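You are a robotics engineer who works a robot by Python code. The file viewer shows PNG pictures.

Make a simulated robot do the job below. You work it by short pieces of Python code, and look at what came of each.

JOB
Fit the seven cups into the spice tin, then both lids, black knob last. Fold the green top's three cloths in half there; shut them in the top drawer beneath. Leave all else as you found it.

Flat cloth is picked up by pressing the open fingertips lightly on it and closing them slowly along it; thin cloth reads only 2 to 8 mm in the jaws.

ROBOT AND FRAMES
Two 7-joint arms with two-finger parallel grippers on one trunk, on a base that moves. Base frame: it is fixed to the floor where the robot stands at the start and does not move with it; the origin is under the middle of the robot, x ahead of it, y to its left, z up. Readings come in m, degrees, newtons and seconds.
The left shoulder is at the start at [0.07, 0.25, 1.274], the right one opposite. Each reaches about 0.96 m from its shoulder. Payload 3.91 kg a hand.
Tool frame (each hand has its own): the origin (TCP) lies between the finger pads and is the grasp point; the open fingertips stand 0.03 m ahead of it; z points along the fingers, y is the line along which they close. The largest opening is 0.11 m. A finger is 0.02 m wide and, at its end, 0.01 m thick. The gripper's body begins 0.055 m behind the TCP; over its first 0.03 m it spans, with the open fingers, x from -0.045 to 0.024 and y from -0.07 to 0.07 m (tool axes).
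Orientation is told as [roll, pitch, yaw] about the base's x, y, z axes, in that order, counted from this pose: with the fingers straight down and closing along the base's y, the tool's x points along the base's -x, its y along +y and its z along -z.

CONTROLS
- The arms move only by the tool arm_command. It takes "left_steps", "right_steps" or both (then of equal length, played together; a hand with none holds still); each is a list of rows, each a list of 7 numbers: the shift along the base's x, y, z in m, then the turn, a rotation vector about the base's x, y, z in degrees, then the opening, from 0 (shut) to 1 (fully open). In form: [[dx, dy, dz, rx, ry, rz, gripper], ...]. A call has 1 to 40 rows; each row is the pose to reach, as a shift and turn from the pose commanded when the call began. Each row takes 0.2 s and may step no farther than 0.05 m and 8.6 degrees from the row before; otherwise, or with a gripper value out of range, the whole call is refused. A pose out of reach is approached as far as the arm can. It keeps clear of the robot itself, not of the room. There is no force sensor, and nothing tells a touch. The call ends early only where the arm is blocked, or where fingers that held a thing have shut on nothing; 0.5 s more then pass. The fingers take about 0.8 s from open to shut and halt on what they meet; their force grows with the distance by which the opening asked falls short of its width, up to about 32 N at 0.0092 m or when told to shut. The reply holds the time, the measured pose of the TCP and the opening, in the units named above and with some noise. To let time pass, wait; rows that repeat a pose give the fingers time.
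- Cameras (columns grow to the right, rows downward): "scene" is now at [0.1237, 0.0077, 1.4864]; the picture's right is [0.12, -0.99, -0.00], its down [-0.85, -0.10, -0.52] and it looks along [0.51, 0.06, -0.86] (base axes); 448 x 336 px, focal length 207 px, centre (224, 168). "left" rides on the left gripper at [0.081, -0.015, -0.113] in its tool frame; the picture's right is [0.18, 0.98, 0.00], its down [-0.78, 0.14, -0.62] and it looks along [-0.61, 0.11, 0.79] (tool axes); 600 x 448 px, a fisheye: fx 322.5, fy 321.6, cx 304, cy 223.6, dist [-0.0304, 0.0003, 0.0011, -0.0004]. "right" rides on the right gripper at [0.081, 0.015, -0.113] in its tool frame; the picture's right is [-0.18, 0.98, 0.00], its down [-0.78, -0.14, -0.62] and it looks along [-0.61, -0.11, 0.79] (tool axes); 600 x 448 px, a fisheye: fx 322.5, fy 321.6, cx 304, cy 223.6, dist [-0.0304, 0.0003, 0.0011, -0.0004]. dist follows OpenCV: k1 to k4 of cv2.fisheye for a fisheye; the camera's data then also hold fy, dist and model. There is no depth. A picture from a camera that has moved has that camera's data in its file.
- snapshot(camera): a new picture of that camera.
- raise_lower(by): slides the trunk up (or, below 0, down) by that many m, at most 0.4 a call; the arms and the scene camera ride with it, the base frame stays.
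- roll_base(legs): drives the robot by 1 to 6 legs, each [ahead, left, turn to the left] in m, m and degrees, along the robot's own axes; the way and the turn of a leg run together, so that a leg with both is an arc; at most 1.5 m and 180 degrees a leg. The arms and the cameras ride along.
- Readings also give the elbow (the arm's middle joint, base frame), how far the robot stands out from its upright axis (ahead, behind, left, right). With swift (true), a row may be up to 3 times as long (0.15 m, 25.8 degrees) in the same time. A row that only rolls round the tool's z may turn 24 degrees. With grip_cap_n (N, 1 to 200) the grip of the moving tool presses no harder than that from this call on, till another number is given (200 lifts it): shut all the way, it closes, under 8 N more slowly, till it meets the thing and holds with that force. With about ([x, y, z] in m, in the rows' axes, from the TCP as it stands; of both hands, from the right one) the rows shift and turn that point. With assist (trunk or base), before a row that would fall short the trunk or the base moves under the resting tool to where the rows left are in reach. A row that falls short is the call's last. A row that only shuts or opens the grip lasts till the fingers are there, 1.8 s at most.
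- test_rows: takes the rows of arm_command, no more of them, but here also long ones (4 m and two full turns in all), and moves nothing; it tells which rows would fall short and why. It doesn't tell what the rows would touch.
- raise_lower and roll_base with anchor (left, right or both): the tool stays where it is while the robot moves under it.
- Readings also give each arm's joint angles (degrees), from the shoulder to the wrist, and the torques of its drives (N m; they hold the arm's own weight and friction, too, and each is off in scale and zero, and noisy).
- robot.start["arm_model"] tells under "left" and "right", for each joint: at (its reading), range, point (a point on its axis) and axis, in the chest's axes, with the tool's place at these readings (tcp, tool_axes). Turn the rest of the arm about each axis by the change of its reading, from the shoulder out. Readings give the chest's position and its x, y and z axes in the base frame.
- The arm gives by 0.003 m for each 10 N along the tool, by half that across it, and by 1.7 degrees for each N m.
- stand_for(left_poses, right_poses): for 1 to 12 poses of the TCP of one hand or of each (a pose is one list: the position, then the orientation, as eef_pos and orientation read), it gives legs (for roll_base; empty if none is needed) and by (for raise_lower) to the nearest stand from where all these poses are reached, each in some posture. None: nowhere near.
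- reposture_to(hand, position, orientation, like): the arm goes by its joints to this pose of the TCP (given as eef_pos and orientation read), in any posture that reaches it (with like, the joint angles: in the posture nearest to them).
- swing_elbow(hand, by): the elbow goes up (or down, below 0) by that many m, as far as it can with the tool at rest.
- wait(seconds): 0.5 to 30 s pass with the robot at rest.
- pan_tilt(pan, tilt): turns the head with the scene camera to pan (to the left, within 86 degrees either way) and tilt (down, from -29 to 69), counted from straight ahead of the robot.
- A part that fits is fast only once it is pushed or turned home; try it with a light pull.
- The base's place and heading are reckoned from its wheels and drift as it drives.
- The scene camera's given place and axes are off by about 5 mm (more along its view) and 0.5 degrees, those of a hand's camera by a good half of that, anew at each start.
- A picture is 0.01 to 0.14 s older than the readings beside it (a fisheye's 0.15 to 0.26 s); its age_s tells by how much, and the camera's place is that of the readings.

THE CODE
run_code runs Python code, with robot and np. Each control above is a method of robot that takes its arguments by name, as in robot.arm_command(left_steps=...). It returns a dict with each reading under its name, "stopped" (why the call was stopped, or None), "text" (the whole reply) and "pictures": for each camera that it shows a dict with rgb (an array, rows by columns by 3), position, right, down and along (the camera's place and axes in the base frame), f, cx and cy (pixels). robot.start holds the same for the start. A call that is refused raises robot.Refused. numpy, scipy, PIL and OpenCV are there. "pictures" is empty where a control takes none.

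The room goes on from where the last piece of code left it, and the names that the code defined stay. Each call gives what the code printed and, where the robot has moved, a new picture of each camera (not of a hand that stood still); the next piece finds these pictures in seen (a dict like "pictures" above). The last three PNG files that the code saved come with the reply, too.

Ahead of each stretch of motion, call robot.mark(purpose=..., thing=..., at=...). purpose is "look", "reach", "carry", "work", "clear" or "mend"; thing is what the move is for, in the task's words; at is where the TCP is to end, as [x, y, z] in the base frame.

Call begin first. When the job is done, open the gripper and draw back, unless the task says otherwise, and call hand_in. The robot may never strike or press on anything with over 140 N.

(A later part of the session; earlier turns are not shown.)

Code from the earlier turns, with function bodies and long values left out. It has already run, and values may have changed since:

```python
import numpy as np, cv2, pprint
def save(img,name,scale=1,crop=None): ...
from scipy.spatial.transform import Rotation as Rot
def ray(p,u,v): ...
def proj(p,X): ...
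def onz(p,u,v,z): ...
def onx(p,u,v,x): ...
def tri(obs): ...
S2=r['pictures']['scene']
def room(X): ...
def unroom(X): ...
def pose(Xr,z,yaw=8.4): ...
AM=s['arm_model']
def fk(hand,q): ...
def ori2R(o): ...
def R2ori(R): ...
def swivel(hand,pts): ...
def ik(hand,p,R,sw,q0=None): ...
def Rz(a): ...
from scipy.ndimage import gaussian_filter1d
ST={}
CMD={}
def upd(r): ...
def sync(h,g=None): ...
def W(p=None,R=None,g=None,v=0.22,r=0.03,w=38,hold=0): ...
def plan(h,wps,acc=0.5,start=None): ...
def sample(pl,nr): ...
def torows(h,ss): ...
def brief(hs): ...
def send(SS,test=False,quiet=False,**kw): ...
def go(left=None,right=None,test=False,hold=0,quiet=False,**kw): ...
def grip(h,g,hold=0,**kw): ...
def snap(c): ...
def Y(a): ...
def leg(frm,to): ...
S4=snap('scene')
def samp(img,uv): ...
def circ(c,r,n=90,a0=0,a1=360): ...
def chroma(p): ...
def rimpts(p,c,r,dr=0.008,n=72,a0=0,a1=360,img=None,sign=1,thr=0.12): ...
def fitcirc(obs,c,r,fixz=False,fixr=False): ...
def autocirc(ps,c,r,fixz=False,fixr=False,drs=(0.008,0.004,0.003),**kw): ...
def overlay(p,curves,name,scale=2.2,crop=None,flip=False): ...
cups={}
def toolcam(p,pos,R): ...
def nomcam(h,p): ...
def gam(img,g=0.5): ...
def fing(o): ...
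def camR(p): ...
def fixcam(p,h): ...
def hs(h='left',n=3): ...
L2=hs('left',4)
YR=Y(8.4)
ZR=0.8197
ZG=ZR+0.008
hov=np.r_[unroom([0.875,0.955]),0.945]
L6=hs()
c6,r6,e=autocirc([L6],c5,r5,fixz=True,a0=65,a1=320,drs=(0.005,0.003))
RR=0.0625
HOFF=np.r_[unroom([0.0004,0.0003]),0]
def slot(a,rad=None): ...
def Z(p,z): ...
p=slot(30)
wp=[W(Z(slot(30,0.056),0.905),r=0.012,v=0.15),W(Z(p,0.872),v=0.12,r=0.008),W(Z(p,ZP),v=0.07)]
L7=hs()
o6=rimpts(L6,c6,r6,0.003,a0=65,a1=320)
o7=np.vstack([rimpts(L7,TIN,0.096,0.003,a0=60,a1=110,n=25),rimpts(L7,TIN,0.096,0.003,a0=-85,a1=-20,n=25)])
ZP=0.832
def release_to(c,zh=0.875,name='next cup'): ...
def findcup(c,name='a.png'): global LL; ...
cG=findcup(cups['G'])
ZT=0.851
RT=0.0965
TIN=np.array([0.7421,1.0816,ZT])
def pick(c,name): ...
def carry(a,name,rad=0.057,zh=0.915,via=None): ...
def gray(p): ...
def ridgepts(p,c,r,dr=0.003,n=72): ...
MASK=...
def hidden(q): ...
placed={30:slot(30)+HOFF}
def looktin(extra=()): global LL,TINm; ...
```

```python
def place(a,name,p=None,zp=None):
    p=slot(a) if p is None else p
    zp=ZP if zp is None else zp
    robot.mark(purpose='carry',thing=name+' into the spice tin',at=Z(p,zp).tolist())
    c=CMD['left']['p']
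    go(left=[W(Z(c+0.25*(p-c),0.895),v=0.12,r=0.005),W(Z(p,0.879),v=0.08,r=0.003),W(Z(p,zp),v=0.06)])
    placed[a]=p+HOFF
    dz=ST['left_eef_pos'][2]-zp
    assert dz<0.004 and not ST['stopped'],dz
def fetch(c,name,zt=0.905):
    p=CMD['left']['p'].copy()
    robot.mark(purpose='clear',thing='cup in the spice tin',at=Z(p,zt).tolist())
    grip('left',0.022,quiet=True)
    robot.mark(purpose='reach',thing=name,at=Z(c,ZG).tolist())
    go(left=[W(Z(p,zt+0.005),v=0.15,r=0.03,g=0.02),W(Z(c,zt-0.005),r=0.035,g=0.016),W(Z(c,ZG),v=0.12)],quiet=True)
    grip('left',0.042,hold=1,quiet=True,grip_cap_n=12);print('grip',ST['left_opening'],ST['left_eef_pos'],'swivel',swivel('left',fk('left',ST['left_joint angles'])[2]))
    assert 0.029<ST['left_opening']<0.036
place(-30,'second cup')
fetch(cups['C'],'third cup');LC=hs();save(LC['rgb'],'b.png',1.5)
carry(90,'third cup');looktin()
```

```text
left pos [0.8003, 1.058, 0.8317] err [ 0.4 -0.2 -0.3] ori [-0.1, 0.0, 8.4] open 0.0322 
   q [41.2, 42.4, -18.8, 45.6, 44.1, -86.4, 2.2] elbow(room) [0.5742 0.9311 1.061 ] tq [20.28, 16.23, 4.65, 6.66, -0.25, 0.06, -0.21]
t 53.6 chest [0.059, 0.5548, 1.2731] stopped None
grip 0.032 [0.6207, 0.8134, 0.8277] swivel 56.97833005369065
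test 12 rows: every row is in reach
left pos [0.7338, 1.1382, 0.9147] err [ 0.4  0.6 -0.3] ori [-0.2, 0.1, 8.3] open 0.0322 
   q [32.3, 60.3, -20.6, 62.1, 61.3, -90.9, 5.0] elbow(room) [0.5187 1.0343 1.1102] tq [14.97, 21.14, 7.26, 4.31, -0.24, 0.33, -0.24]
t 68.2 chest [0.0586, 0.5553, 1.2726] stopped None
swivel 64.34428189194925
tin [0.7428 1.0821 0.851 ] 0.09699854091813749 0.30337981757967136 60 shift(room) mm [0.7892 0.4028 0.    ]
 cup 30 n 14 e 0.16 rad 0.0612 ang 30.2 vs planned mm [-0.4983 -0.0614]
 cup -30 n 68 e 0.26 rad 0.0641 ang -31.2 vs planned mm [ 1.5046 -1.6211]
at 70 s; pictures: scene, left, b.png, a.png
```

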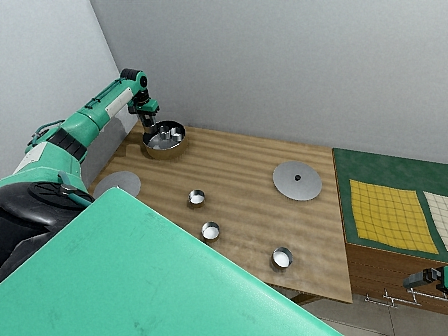

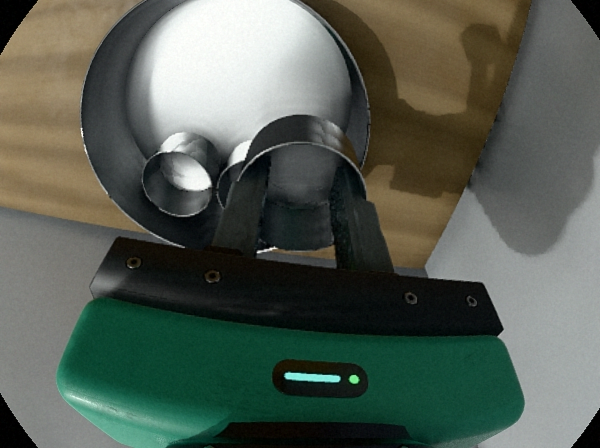

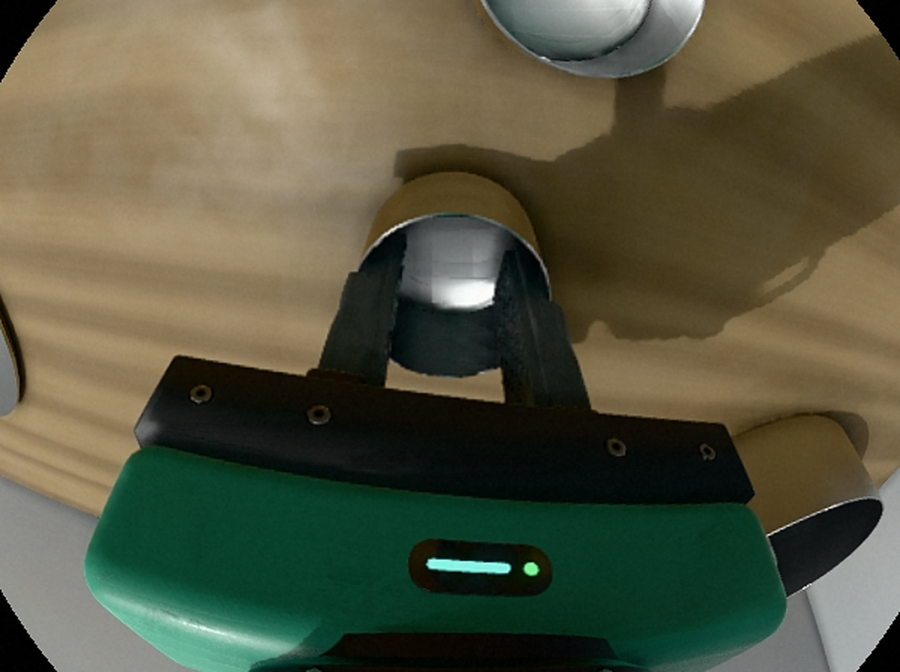

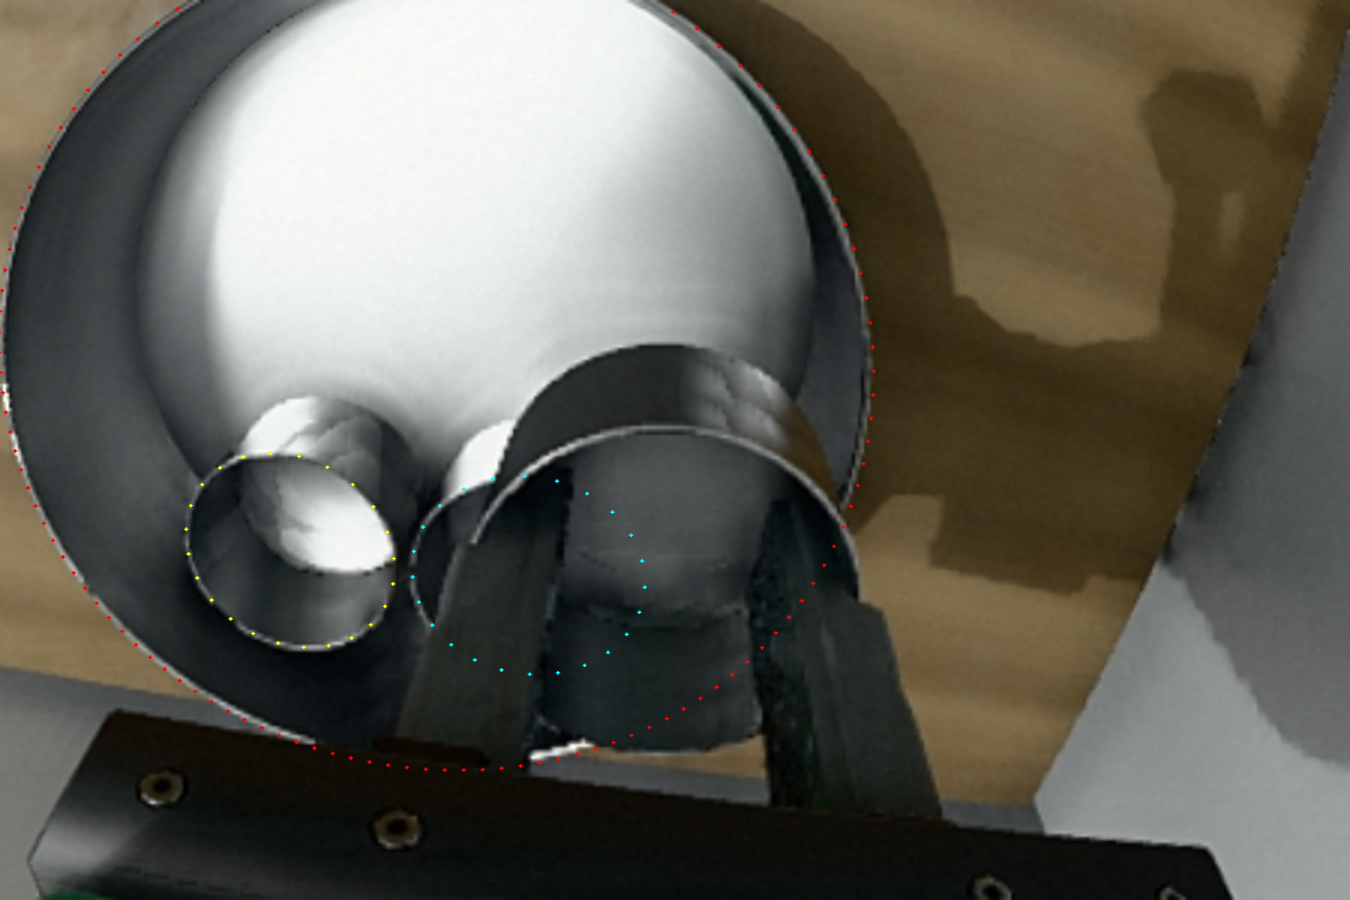

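```python
def heldoff(p):
    c=p['tcp']+np.array([0,0,-0.008])+HOFF;img=gray(p)
    for dr in(0.003,0.002):
        out=[];rr=np.linspace(0.0297-dr,0.0297+dr,49)
        for a in np.radians(np.linspace(125,250,40)):
            X=c+rr[:,None]*np.array([np.cos(a),np.sin(a),0]);uv=proj(p,X);pl=np.linalg.norm(uv[-1]-uv[0])/48
            g=-gaussian_filter1d(samp(img,uv),max(0.9/pl,1),order=2);out.append(uv[np.argmax(g[3:-3])+3])
        c,_,e=fitcirc([(p,np.array(out))],c,0.0297,fixz=True,fixr=True)
    return room(c-p['tcp'])[:2]*1000,e
print(heldoff(L6),heldoff(LC),heldoff(LL))
place(90,'third cup')
fetch(cups['B'],'fourth cup');LB=hs();save(LB['rgb'],'b.png',1.5)
carry(-90,'fourth cup');looktin();print(heldoff(LL))
```

```text
(array([0.3018, 0.3113]), np.float64(0.2607238652164776)) (array([-0.004 ,  0.4657]), np.float64(0.18068331092255785)) (array([0.097 , 0.2782]), np.float64(0.15821038669397336))
left pos [0.7335, 1.1433, 0.8322] err [0.9 0.2 0.2] ori [-0.2, 0.1, 8.4] open 0.0322 
   q [31.1, 55.1, -22.0, 52.7, 58.6, -82.7, 0.5] elbow(room) [0.5242 1.0112 1.081 ] tq [15.06, 20.18, 5.58, 4.32, -0.28, 0.31, -0.26]
t 71.8 chest [0.0588, 0.5552, 1.2726] stopped None
grip 0.0323 [0.516, 0.8143, 0.8282] swivel 67.52745171937818
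test 12 rows: every row is in reach
left pos [0.7509, 1.025, 0.9142] err [ 0.8  0.1 -0.8] ori [-0.3, 0.2, 8.4] open 0.0325 
   q [34.2, 55.0, -24.4, 72.4, 58.7, -94.4, 18.5] elbow(room) [0.5339 1.0067 1.0881] tq [16.86, 17.93, 7.75, 5.13, -0.33, 0.22, -0.2]
t 86.5 chest [0.0589, 0.5551, 1.2731] stopped None
swivel 61.409378844921214
tin [0.742  1.0819 0.851 ] 0.09650630687189539 0.22866570907518982 81 shift(room) mm [-0.0565  0.3033  0.    ]
 cup 30 n 42 e 0.24 rad 0.0626 ang 30.1 vs planned mm [-0.0102  0.4979]
 cup -30 unseen
 cup 90 n 62 e 0.31 rad 0.0622 ang 89.7 vs planned mm [0.2484 0.0057]
(array([-0.4394,  0.097 ]), np.float64(0.05434285332829425))
at 88 s; pictures: scene, left, b.png, a.png
```

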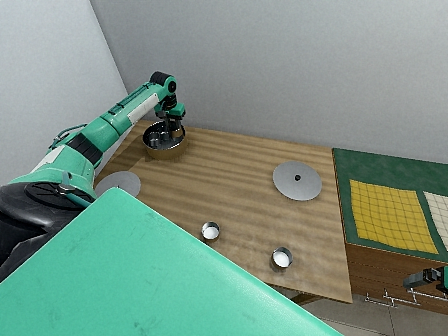

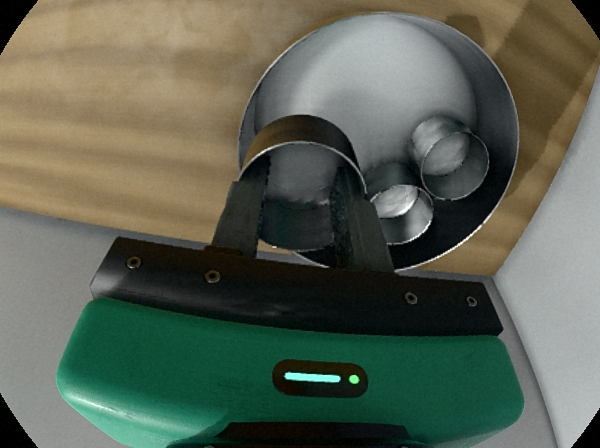

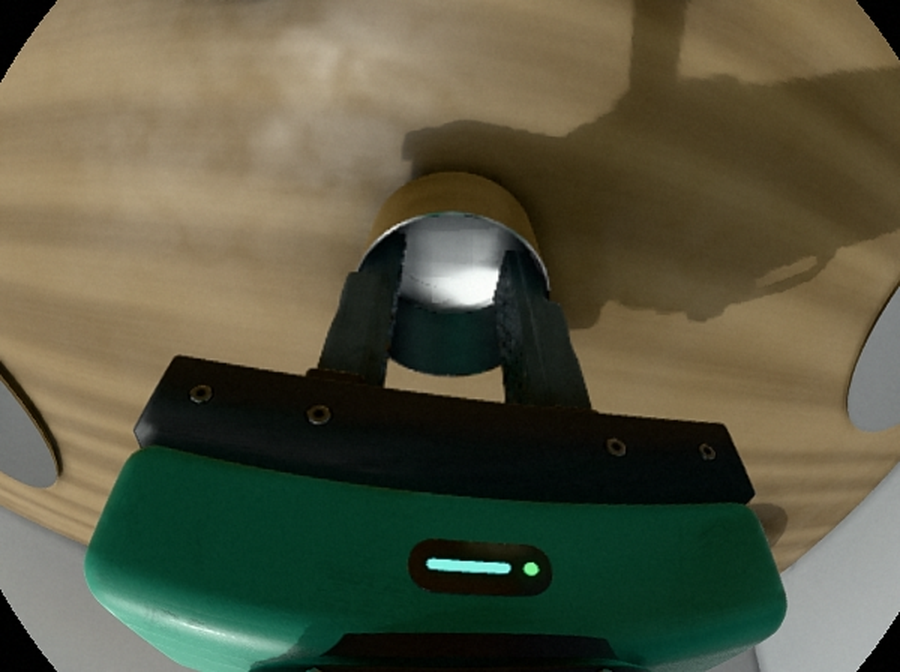

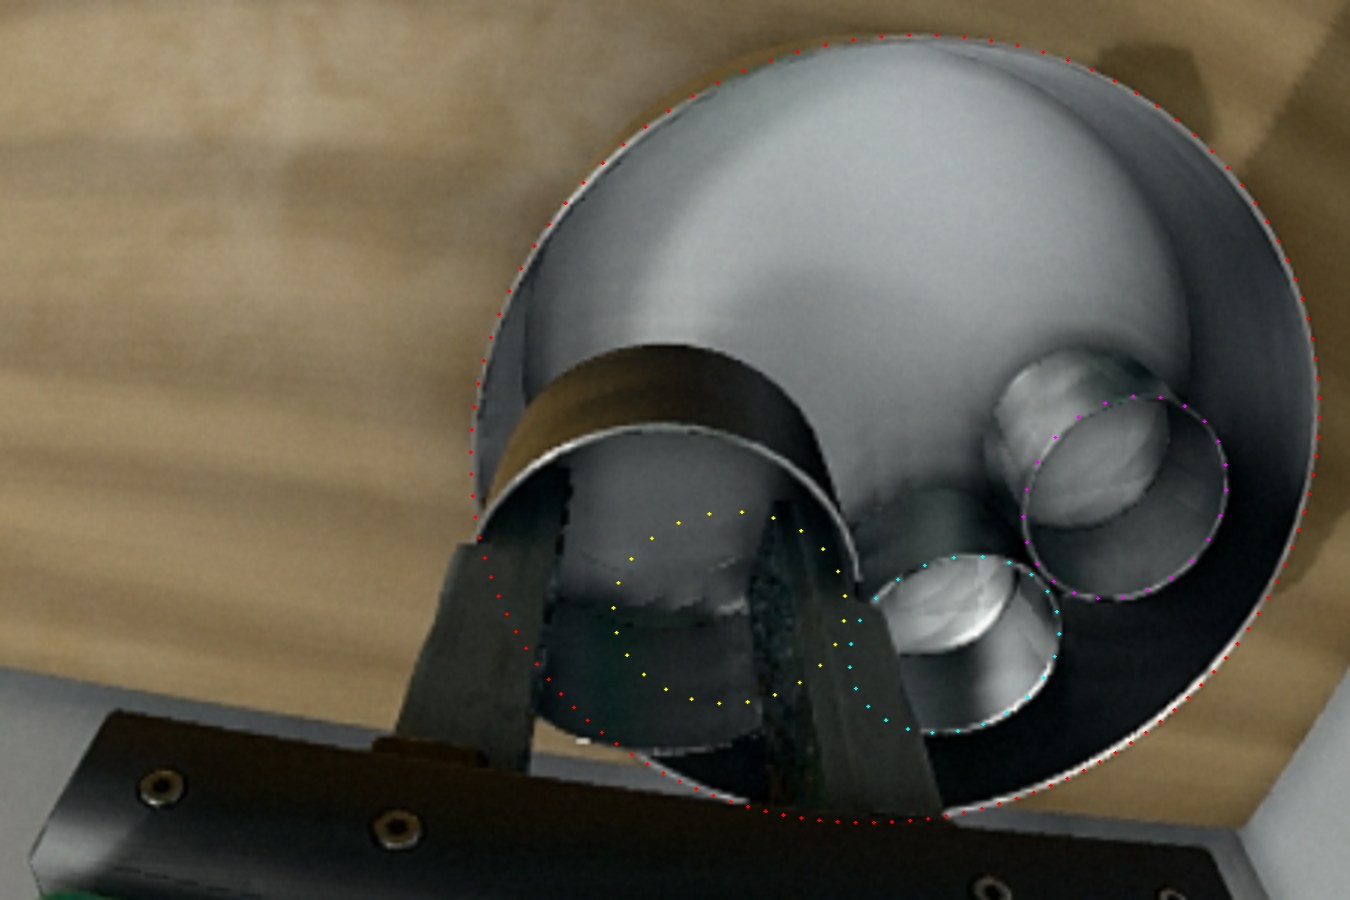

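```python
for n,(u,v) in dict(D=(990,28),E=(1229,75)).items():
    c,r_,e=autocirc([L2],onz(L2,u/2.2,v/2.2,ZR),0.0302,fixz=True,fixr=(n=='D'));print(n,c,r_,e,room(c));cups[n]=c
for n,(u,v) in dict(A=(686,571),B=(590,592),C=(623,527),D=(631,691),F=(846,772)).items():
    c,r_,e=autocirc([S4],onz(S4,u/3,v/3,ZR),0.0302,fixz=True,drs=(0.012,0.008,0.008));print('scene',n,c,r_,(cups[n]-c) if n in cups else room(c))
    if n=='F': cF=c
def chest():
    return np.array(ST['chest position']),np.array(ST['chest axes']).T
ca=np.array(ST['chest axes']);print(ca)
def chest():
    return np.array(ST['chest position']),Rz(ST['robot x, y, heading'][2])
def simarm(h,q,poses,wt=None,dz=0):
    c,Rc=chest();c=c+[0,0,dz];q=np.array(q,float);lo,hi=np.array(AM[h]['range']).T;out=[];wt=np.ones(7) if wt is None else wt
    for p,R in poses:
        pt=Rc.T@(p-c);Rt=Rc.T@R
        for _ in range(6):
            t,Rq,pts,ax=fk(h,q);e=np.r_[pt-t,Rot.from_matrix(Rt@Rq.T).as_rotvec()]
            J=np.vstack([np.cross(ax,t-pts).T,ax.T])*wt
            q=np.clip(q+np.degrees(wt*(J.T@np.linalg.solve(J@J.T+1e-6*np.eye(6),e))),lo,hi)
        pts=fk(h,q)[2];out.append((q.copy(),room(Rc@pts[3]+c),swivel(h,pts),np.linalg.norm(e[:3])))
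    return out
def line(ps,R,n=15): return [(np.array(a)+(np.array(b)-np.array(a))*t,R) for a,b in zip(ps[:-1],ps[1:]) for t in np.linspace(0,1,n+1)[1:]]
o=simarm('left',[38.3,48.4,-63.3,107.3,55.0,-85.4,72.0],line([[0.586,0.71,0.828],[0.586,0.71,0.9],hov],YR));print(o[-1])
o=simarm('left',[41.2,42.4,-18.8,45.6,44.1,-86.4,2.2],line([[0.8,1.058,0.832],[0.8,1.058,0.91],[0.62,0.814,0.9],[0.62,0.814,0.828],[0.62,0.814,0.918],[0.734,1.138,0.915]],YR));print(o[44],o[-1])
for n in 'DE':
    o=simarm('left',ST['left_joint angles'],line([CMD['left']['p'],Z(cups[n],0.89),Z(cups[n],ZG)],YR));print(n,max(x[1][1] for x in o),o[14],o[-1])
```

```text
D [0.4154 0.7146 0.8197] 0.0302 0.13825165907277603 [0.5153 0.6462 0.8197]
E [0.3648 0.8334 0.8197] 0.029935794175196838 0.23418524324769482 [0.4827 0.7711 0.8197]
scene A [0.5748 0.7025 0.8197] 0.02819785672209293 [0.0114 0.0082 0.    ]
scene B [0.5051 0.805  0.8197] 0.028430672141117656 [0.0107 0.0095 0.    ]
scene C [0.6086 0.8054 0.8197] 0.0280171851920665 [0.0119 0.0086 0.    ]
scene D [0.4076 0.7073 0.8197] 0.030262851216250605 [0.0078 0.0073 0.    ]
scene F [0.4079 0.4652 0.8197] 0.028950210568396924 [0.4715 0.4006 0.8197]
[[ 0.9806 -0.196  -0.003 ]
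 [ 0.196   0.9806 -0.0005]
 [ 0.0031 -0.0001  1.    ]]
(array([ 46.5404,  70.171 , -51.3013,  74.6213,  77.6929, -83.7755,  20.133 ]), array([0.5234, 1.0631, 1.1793]), np.float64(84.30678050089864), np.float64(2.7755575615628914e-16))
(array([  12.6452,   38.3542,  -18.8502,  102.2104,   40.8544, -100.128 ,   42.4277]), array([0.4526, 0.9525, 0.9677]), np.float64(47.8619819196508), np.float64(1.8410966031475738e-16)) (array([ 29.9244,  55.0026,  -9.6104,  61.5951,  51.7948, -95.4162,   1.9263]), array([0.5225, 1.0153, 1.0823]), np.float64(53.83134464353748), np.float64(3.885780586188048e-16))
D 1.0520597087948351 (array([   6.6315,   44.5885,  -37.2913,  137.3751,   40.9932, -107.3633,   77.7071]), array([0.4264, 0.9929, 0.9839]), np.float64(52.03734106448804), np.float64(1.6653345369377348e-16)) (array([  2.7194,  44.4226, -40.6535, 130.517 ,  34.6868, -98.4266,  74.604 ]), array([0.4065, 0.9984, 0.9797]), np.float64(53.2119094830263), np.float64(1.5700924586837752e-16))
E 1.1219432791305408 (array([-25.1727,  70.267 , -15.1887, 144.    ,  45.8553, -83.0898,  75.0418]), array([0.3744, 1.1207, 1.1383]), np.float64(88.04062447654792), np.float64(0.0017892936552660365)) (array([-24.4793,  63.7677, -21.6955, 136.6638,  38.0884, -79.8265,  70.7736]), array([0.352 , 1.1083, 1.0985]), np.float64(84.94747876063845), np.float64(2.237726045655905e-16))
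at 88 s; pictures: none, as the robot has not moved
```

```python
cups['F']=cF+[0.009,0.007,0]
place(-90,'fourth cup')
p=CMD['left']['p'].copy()
robot.mark(purpose='clear',thing='cup in the spice tin',at=Z(p,0.91).tolist())
grip('left',0.022,quiet=True)
q1=np.r_[unroom([0.72,0.80]),0.915]
go(left=[W(Z(p,0.912),v=0.15,r=0.03,g=0.02),W(q1,g=0.016)])
robot.mark(purpose='reach',thing='fifth cup (base shifts to keep the elbow off the wall)',at=Z(cups['D'],0.875).tolist())
a=ST['robot x, y, heading'];b=[*(np.array(a[:2])+unroom([-0.02,-0.075])),a[2]]
r=upd(robot.roll_base(legs=[leg(a,b)]));print(ST['robot x, y, heading'],ST['stopped']);sync('left');sync('right')
c=cups['D']
go(left=[W(Z(c+0.2*(CMD['left']['p']-c),0.895),YR,r=0.02),W(Z(c,0.875))])
print('swivel',swivel('left',fk('left',ST['left_joint angles'])[2]))
cD=findcup(cups['D'])
```

```text
left pos [0.7516, 1.02, 0.8331] err [0.7 0.6 1.1] ori [-0.3, 0.1, 8.4] open 0.0325 
   q [31.6, 50.3, -26.1, 65.3, 55.5, -86.3, 15.9] elbow(room) [0.5317 0.9859 1.0602] tq [16.32, 16.56, 5.87, 3.95, -0.32, 0.32, -0.31]
t 90.1 chest [0.0586, 0.5548, 1.2732] stopped None
left pos [0.5955, 0.8966, 0.9153] err [0.1 0.  0.3] ori [0.1, -0.3, 8.3] open 0.0156 
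   q [11.1, 61.9, -18.9, 112.1, 61.8, -94.5, 47.9] elbow(room) [0.4562 1.063  1.0862] tq [11.26, 17.24, 8.45, 4.31, -0.12, 0.05, -0.35]
t 93.4 chest [0.058, 0.5547, 1.2725] stopped None
[0.047, 0.4798, -11.0] None
left pos [0.4152, 0.7153, 0.8747] err [-0.2  0.7 -0.3] ori [0.0, 0.0, 8.3] open 0.0156 
   q [-4.7, 58.1, -26.3, 136.4, 46.3, -93.9, 70.7] elbow(room) [0.3782 0.9924 1.0531] tq [5.72, 14.08, 5.38, 6.43, -0.26, 0.13, -0.31]
t 96.8 chest [0.0483, 0.4767, 1.2725] stopped None
swivel 69.50521077328735
cup [0.4127 0.7143 0.8197] 0.029635036425336388 0.28311487473691826 shift mm [-2.7192 -0.2825  0.    ]
at 97 s; pictures: scene, right, left, a.png
```

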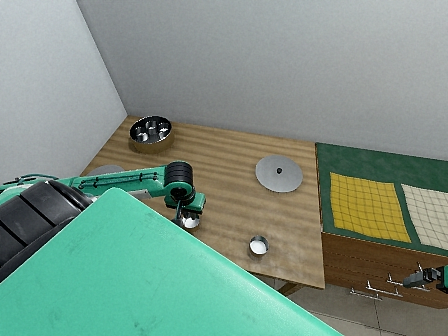

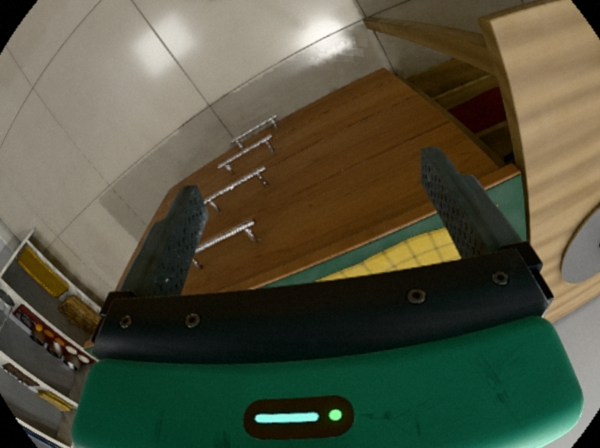

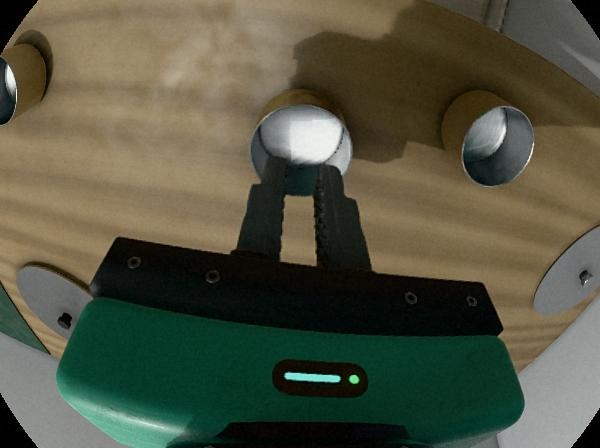

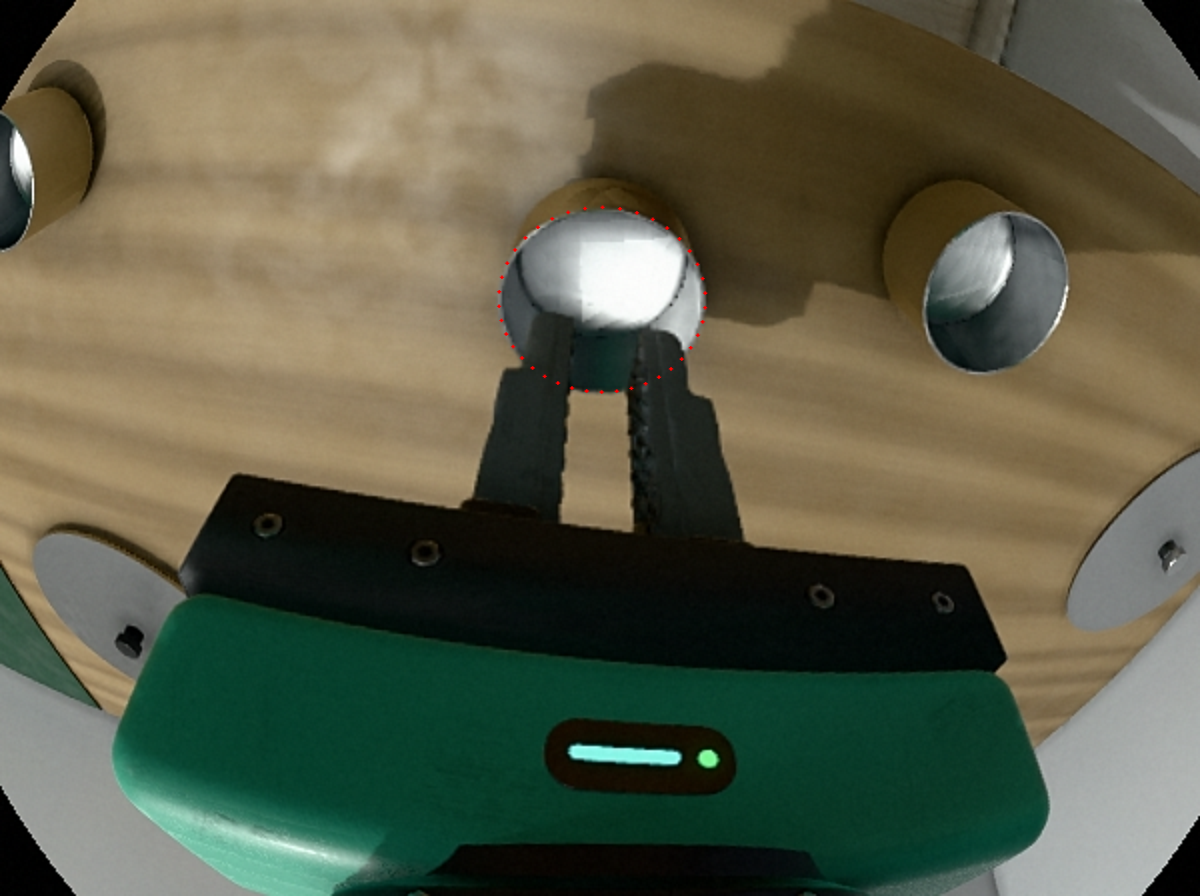

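```python
LD=LL
cD2,_,e=autocirc([LD],cD,0.0303,fixr=True,drs=(0.003,0.003));print(cD2,e)
cE,r_,e=autocirc([LD],onz(LD,996/2,292/2,ZR),0.0302,fixz=True);print('E',cE,r_,e,cE-cups['E'])
cE2,_,e=autocirc([LD],cE,0.0303,fixr=True,drs=(0.003,0.003));print(cE2,e)
print('inner knob',tri([(LD,1172/2,560/2),(S2,820/3,380/3)]),room(onz(LD,1172/2,560/2,0.80)))
ZG=ZR+0.0065
pick((cD+cD2)/2,'fifth cup')
p=CMD['left']['p'].copy()
carry(150,'fifth cup',via=[W(Z(p,0.885),v=0.15,r=0.025),W(np.r_[unroom([0.70,0.83]),0.918],r=0.06)])
looktin();print(heldoff(LL))
```

```text
[0.4144 0.7148 0.8159] 0.32081140691592713
E [0.3624 0.8325 0.8197] 0.02981303839461237 0.15094420572612294 [-0.0024 -0.0008  0.    ]
[0.3628 0.8348 0.817 ] 0.16107905851209495
inner knob (array([0.4372, 1.0851, 0.8169]), [array([-0.2,  0.4]), array([-0.1,  0. ])]) [0.606  1.0465 0.8   ]
grip 0.0318 [0.413, 0.7155, 0.8261]
test 14 rows: every row is in reach
left pos [0.689, 1.1034, 0.9136] err [ 0.2  1.2 -1.4] ori [-0.2, 0.0, 8.7] open 0.0319 
   q [24.4, 65.9, -17.3, 63.6, 66.6, -87.9, 2.7] elbow(room) [0.4694 0.989  1.1261] tq [12.52, 24.07, 8.04, 3.98, -0.29, 0.19, -0.22]
t 107.2 chest [0.0491, 0.4777, 1.2719] stopped None
swivel 70.86175961484021
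tin [0.7419 1.0811 0.851 ] 0.0968415267808132 0.19110838795616436 66 shift(room) mm [-0.2338 -0.4633  0.    ]
 cup 30 unseen
 cup -30 n 23 e 0.14 rad 0.0650 ang -30.3 vs planned mm [ 1.7693 -1.9851]
 cup 90 unseen
 cup -90 n 69 e 0.26 rad 0.0643 ang -89.2 vs planned mm [ 0.7025 -2.2114]
(array([2.379 , 0.6715]), np.float64(0.1501511403004016))
at 109 s; pictures: scene, left, a.png
```

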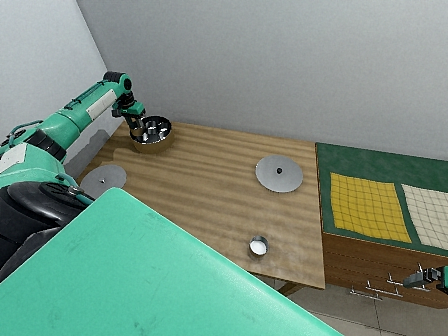

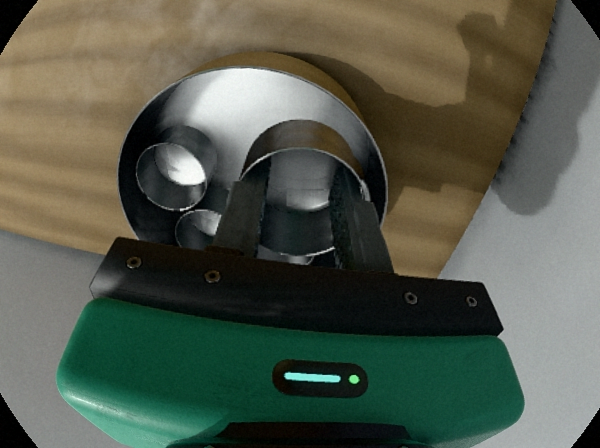

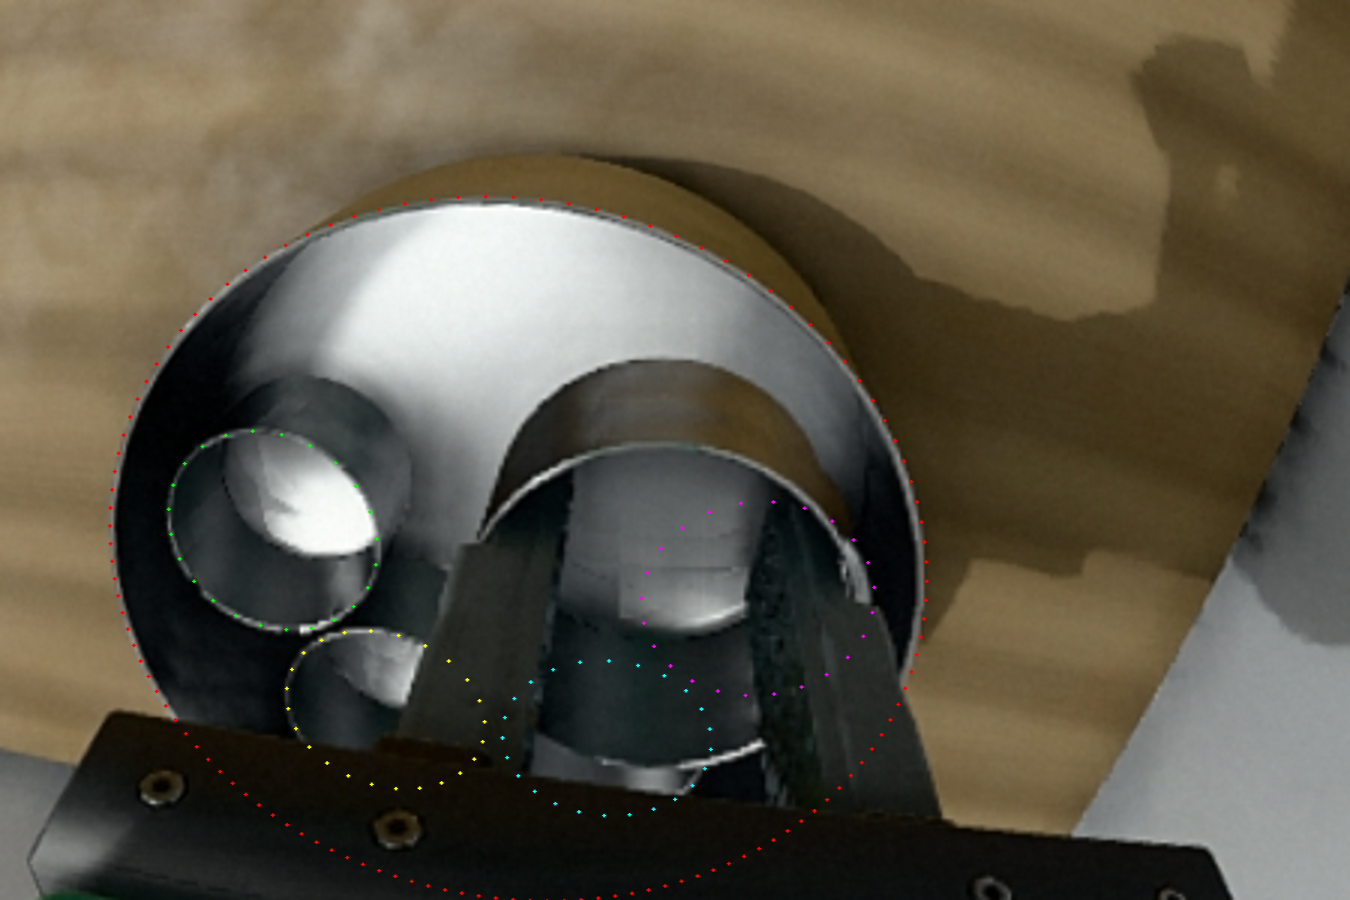

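```python
TIN=np.array([0.7419,1.0811,ZT]);HOFF=np.r_[unroom([0.0021,0.0006]),0]
place(150,'fifth cup',p=slot(150)-[0.0003,0.0006,0],zp=0.8325)
c=(cE+cE2)/2
p=CMD['left']['p'].copy()
wp=[W(Z(p,0.91),v=0.15,r=0.03,g=0.02),W(np.r_[unroom([0.68,0.83]),0.905],r=0.05,g=0.016),W(Z(c,0.878),r=0.02),W(Z(c,ZG),v=0.12)]
pl=plan('left',wp);ss=sample(pl,40)
o=simarm('left',ST['left_joint angles'],[(a,b) for a,b,_ in ss]);print('max elbow Y',max(x[1][1] for x in o),'max j4',max(x[0][3] for x in o),o[-1])
assert max(x[1][1] for x in o)<1.075
t=go(left=wp,test=True);assert 'every row' in t['text']
robot.mark(purpose='clear',thing='cup in the spice tin',at=Z(p,0.91).tolist())
grip('left',0.022,quiet=True)
robot.mark(purpose='reach',thing='sixth cup',at=Z(c,ZG).tolist())
go(left=wp)
grip('left',0.042,hold=1,quiet=True,grip_cap_n=12);print('grip',ST['left_opening'])
LE=hs();print(heldoff(LE));save(LE['rgb'],'b.png',2)
```

```text
left pos [0.6818, 1.1033, 0.8315] err [ 0.3  0.7 -1. ] ori [-0.2, 0.0, 8.7] open 0.032 
   q [22.0, 60.7, -18.6, 57.2, 64.2, -80.4, -0.3] elbow(room) [0.4688 0.9709 1.0928] tq [12.99, 23.52, 6.33, 3.95, -0.39, 0.16, -0.27]
t 110.9 chest [0.0491, 0.4776, 1.2719] stopped None
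max elbow Y 1.0644218156216008 max j4 137.4077264737398 (array([-46.7763,  64.2715,   4.4931, 132.5387,  44.8559, -72.7695,  57.1052]), array([0.279 , 1.0573, 1.1393]), np.float64(94.83584840517777), np.float64(4.1540741810552243e-16))
test 15 rows: every row is in reach
left pos [0.3625, 0.8346, 0.8254] err [-0.1  0.9 -0.8] ori [-0.1, -0.2, 8.6] open 0.0161 
   q [-48.1, 60.7, 7.4, 132.6, 44.2, -74.2, 54.3] elbow(room) [0.2602 1.0503 1.1291] tq [-0.9, 11.38, 5.16, 5.73, -0.3, 0.27, -0.24]
t 116.5 chest [0.0476, 0.4768, 1.2724] stopped None
grip 0.0322
(array([2.3172, 0.3495]), np.float64(0.1828460959916537))
at 123 s; pictures: scene, left, b.png
```

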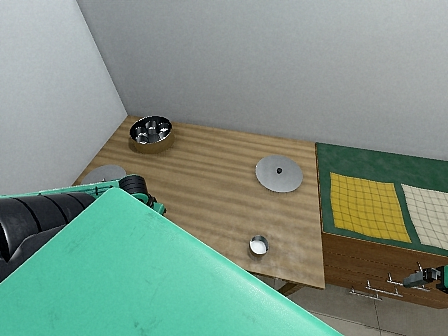

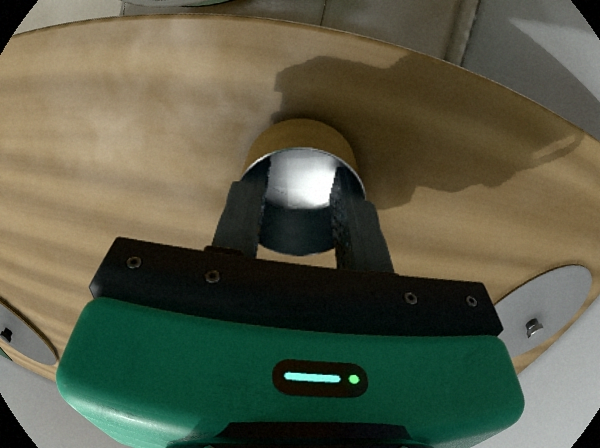

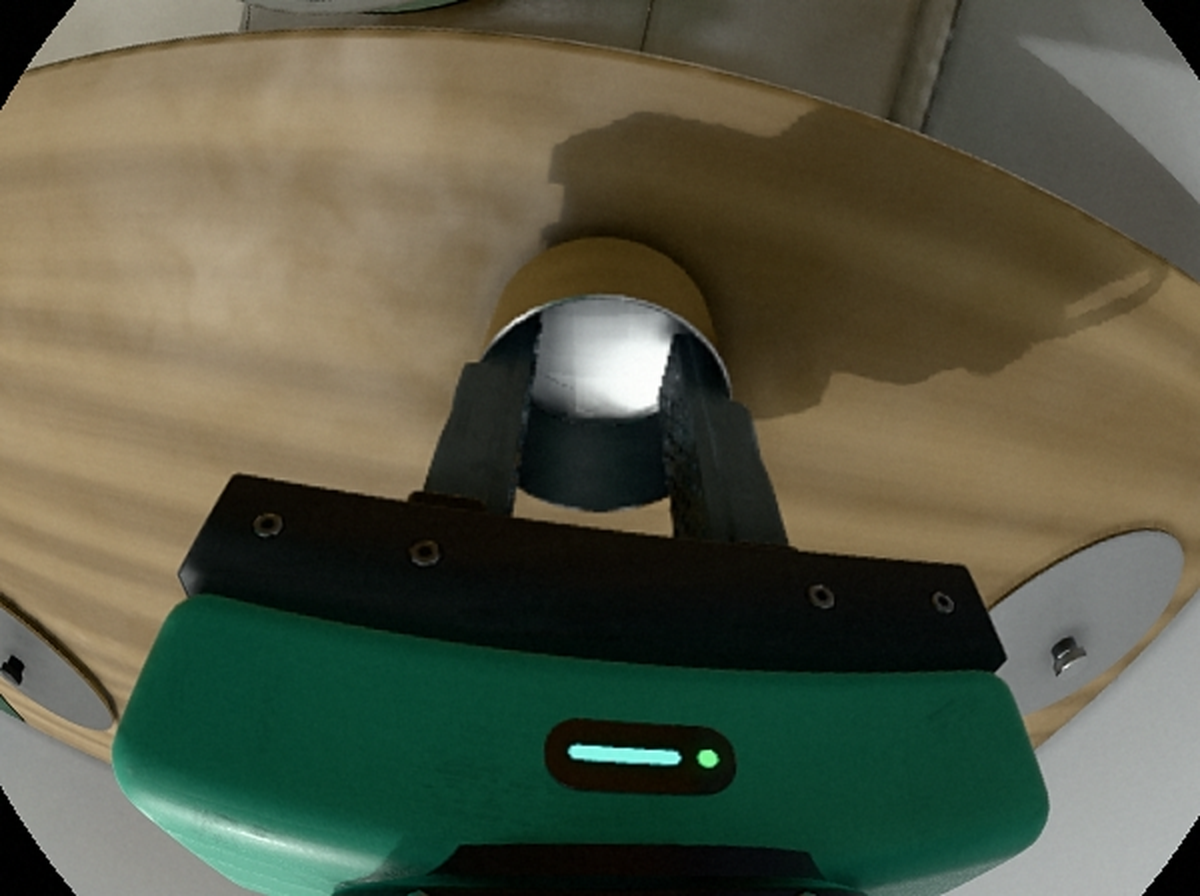

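```python
p=CMD['left']['p'].copy()
carry(-150,'sixth cup',via=[W(Z(p,0.878),v=0.15,r=0.025),W(np.r_[unroom([0.68,0.83]),0.918],r=0.06)])
looktin([circ(Z(slot(-150)+HOFF,0.8235),0.03,30)]);print(heldoff(LL))
```

```text
test 12 rows: every row is in reach
left pos [0.695, 1.0454, 0.9141] err [-0.2  0.6 -0.9] ori [-0.3, -0.1, 8.7] open 0.0324 
   q [24.0, 64.6, -18.8, 71.5, 66.1, -89.0, 11.0] elbow(room) [0.4699 0.9849 1.119 ] tq [13.66, 23.12, 7.85, 3.54, -0.32, 0.08, -0.22]
t 129.3 chest [0.0493, 0.4775, 1.2729] stopped None
swivel 70.59829728069148
tin [0.7416 1.0812 0.851 ] 0.09649491708359204 0.16579932496114377 74 shift(room) mm [-0.2661  0.17    0.    ]
 cup 30 unseen
 cup -30 unseen
 cup 90 n 44 e 0.44 rad 0.0618 ang 88.3 vs planned mm [ 1.2954 -1.0237]
 cup -90 n 23 e 0.29 rad 0.0631 ang -89.0 vs planned mm [ 0.5945 -0.8568]
 cup 150 n 42 e 0.51 rad 0.0620 ang 150.6 vs planned mm [ 0.2323 -0.1033]
(array([3.0576, 1.1694]), np.float64(0.10352941687655035))
at 131 s; pictures: scene, left, a.png
```

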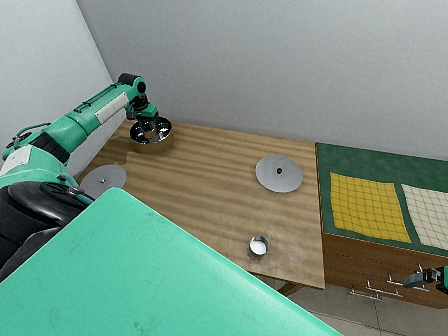

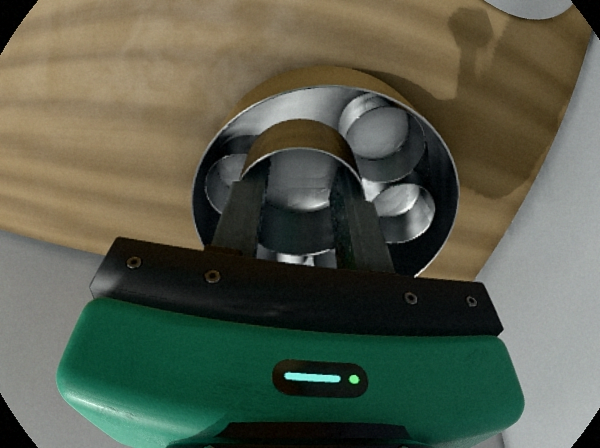

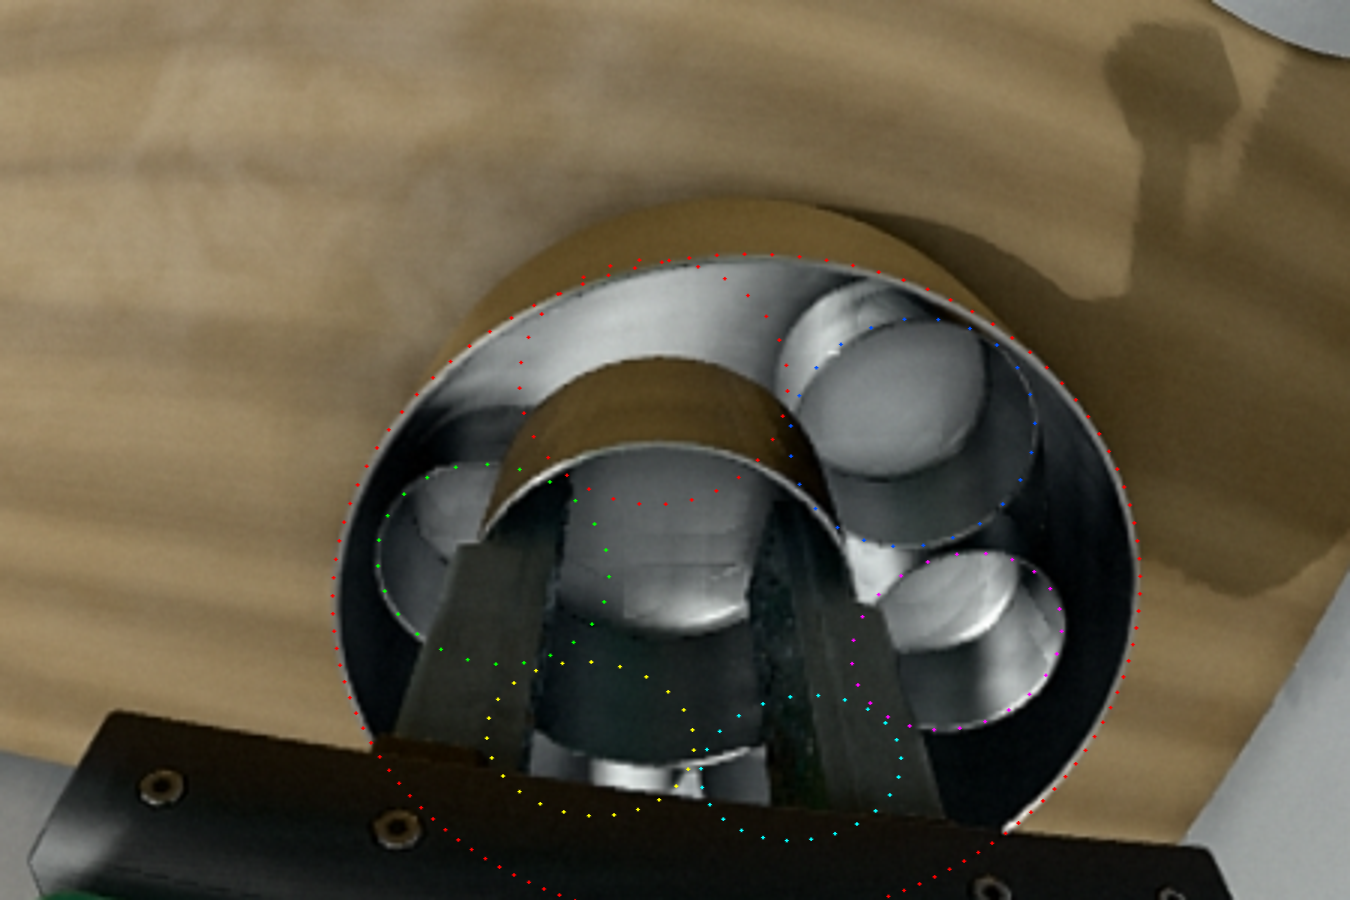

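```python
HOFF=np.r_[unroom([0.0022,0.0005]),0]
place(-150,'sixth cup',p=slot(-149.3)-[0.0001,0.0005,0],zp=0.8315)
c=cups['F']+[-0.002,0,0]
p=CMD['left']['p'].copy()
wp=[W(Z(p,0.91),v=0.15,r=0.03,g=0.02),W(Z(c+0.15*(p-c),0.895),r=0.05,g=0.016),W(Z(c,0.875))]
t=go(left=wp,test=True);assert 'every row' in t['text']
robot.mark(purpose='clear',thing='cup in the spice tin',at=Z(p,0.91).tolist())
grip('left',0.022,quiet=True)
robot.mark(purpose='reach',thing='seventh cup',at=Z(c,0.875).tolist())
go(left=wp)
cF1=findcup(c);LF=LL
cF2,_,e=autocirc([LF],cF1,0.0303,fixr=True,drs=(0.003,0.003));print(cF2,e)
```

```text
left pos [0.6904, 1.0418, 0.8313] err [-0.8  1.4 -0.2] ori [-0.2, -0.1, 8.7] open 0.0325 
   q [21.4, 59.4, -20.6, 65.4, 62.8, -81.5, 8.6] elbow(room) [0.4681 0.9659 1.0851] tq [13.49, 20.6, 6.09, 3.75, -0.1, 0.15, -0.25]
t 133.1 chest [0.049, 0.4772, 1.2729] stopped None
test 18 rows: every row is in reach
left pos [0.4157, 0.4734, 0.8732] err [ 0.8  1.2 -1.8] ori [-0.1, 0.1, 8.3] open 0.0166 
   q [37.6, 29.0, -72.3, 123.5, 45.7, -103.2, 101.3] elbow(room) [0.5361 0.7691 0.992 ] tq [14.23, 3.49, 6.09, 5.89, -0.29, 0.28, -0.22]
t 138.8 chest [0.0489, 0.4754, 1.2728] stopped None
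cup [0.4159 0.4737 0.8197] 0.029408713161698043 0.3216931334802539 shift mm [0.9813 1.5511 0.    ]
[0.4183 0.4745 0.8146] 0.31199774940554903
at 139 s; pictures: scene, left, a.png
```

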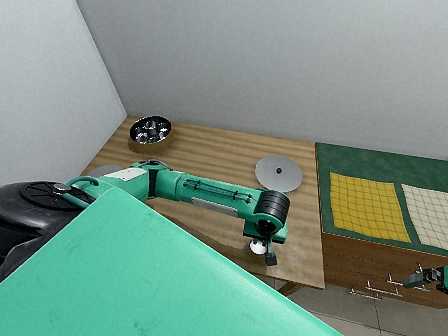

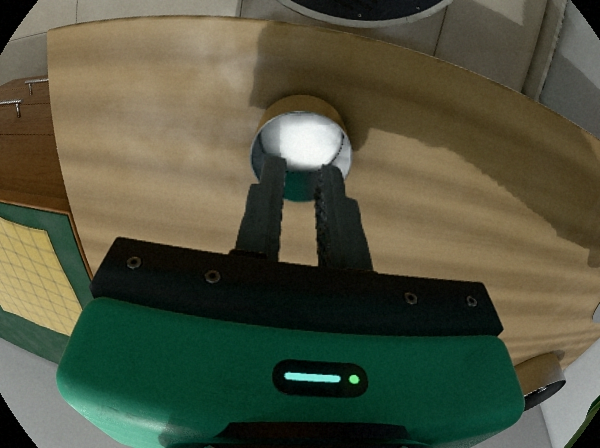

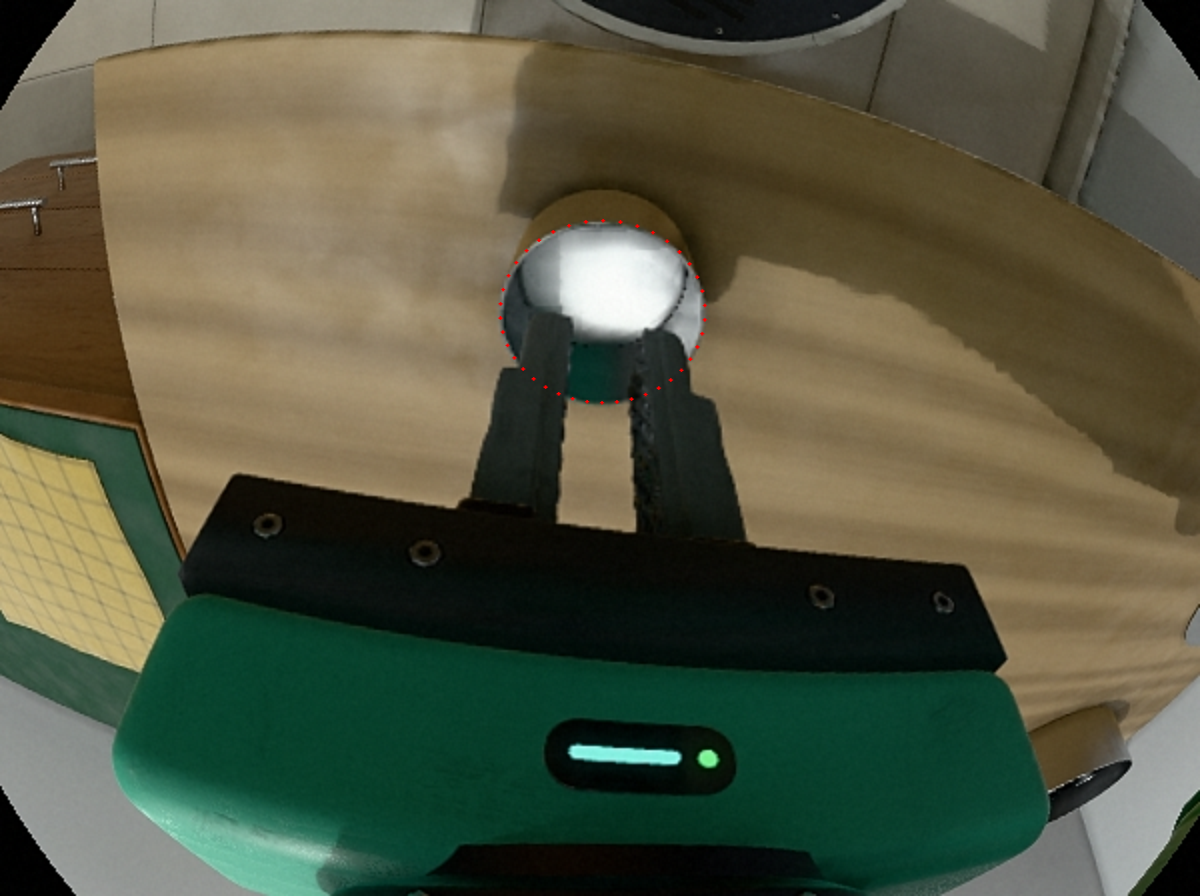

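```python
ZG=0.8265
pick((cF1+cF2)/2-[0.0008,0.001,0],'seventh cup')
p=CMD['left']['p'].copy()
carry(0,'seventh cup',rad=0.0,zh=0.915,via=[W(Z(p,0.89),v=0.15,r=0.03),W(np.r_[unroom([0.72,0.73]),0.918],r=0.06)])
looktin([circ(Z(slot(0,0)+HOFF,0.8235),0.03,30)]);print(heldoff(LL))
```

```text
grip 0.0319 [0.4169, 0.4738, 0.8261]
test 19 rows: every row is in reach
left pos [0.7398, 1.0828, 0.9143] err [ 0.   2.5 -0.7] ori [-0.4, 0.2, 8.2] open 0.0322 
   q [49.1, 65.5, -50.6, 53.5, 76.9, -81.7, 2.9] elbow(room) [0.5216 0.9654 1.1649] tq [17.24, 17.36, 7.28, 2.18, -0.29, 0.27, -0.25]
t 150.8 chest [0.0492, 0.4776, 1.273] stopped None
swivel 81.86631927578443
tin [0.7417 1.0808 0.851 ] 0.09621085362004886 0.27265998161281135 74 shift(room) mm [-0.2593 -0.275   0.    ]
 cup 30 unseen
 cup -30 n 22 e 0.16 rad 0.0639 ang -30.1 vs planned mm [ 0.6134 -1.5013]
 cup 90 n 42 e 0.19 rad 0.0614 ang 89.4 vs planned mm [ 0.096  -1.8648]
 cup -90 n 65 e 0.74 rad 0.0649 ang -89.3 vs planned mm [ 0.2504 -3.1147]
 cup 150 n 60 e 0.71 rad 0.0629 ang 151.3 vs planned mm [-0.8964 -0.8023]
 cup -150 n 64 e 0.96 rad 0.0615 ang -147.3 vs planned mm [ 1.9388 -1.121 ]
(array([-0.1444,  0.5747]), np.float64(0.08697384958727514))
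at 152 s; pictures: scene, left, a.png
```

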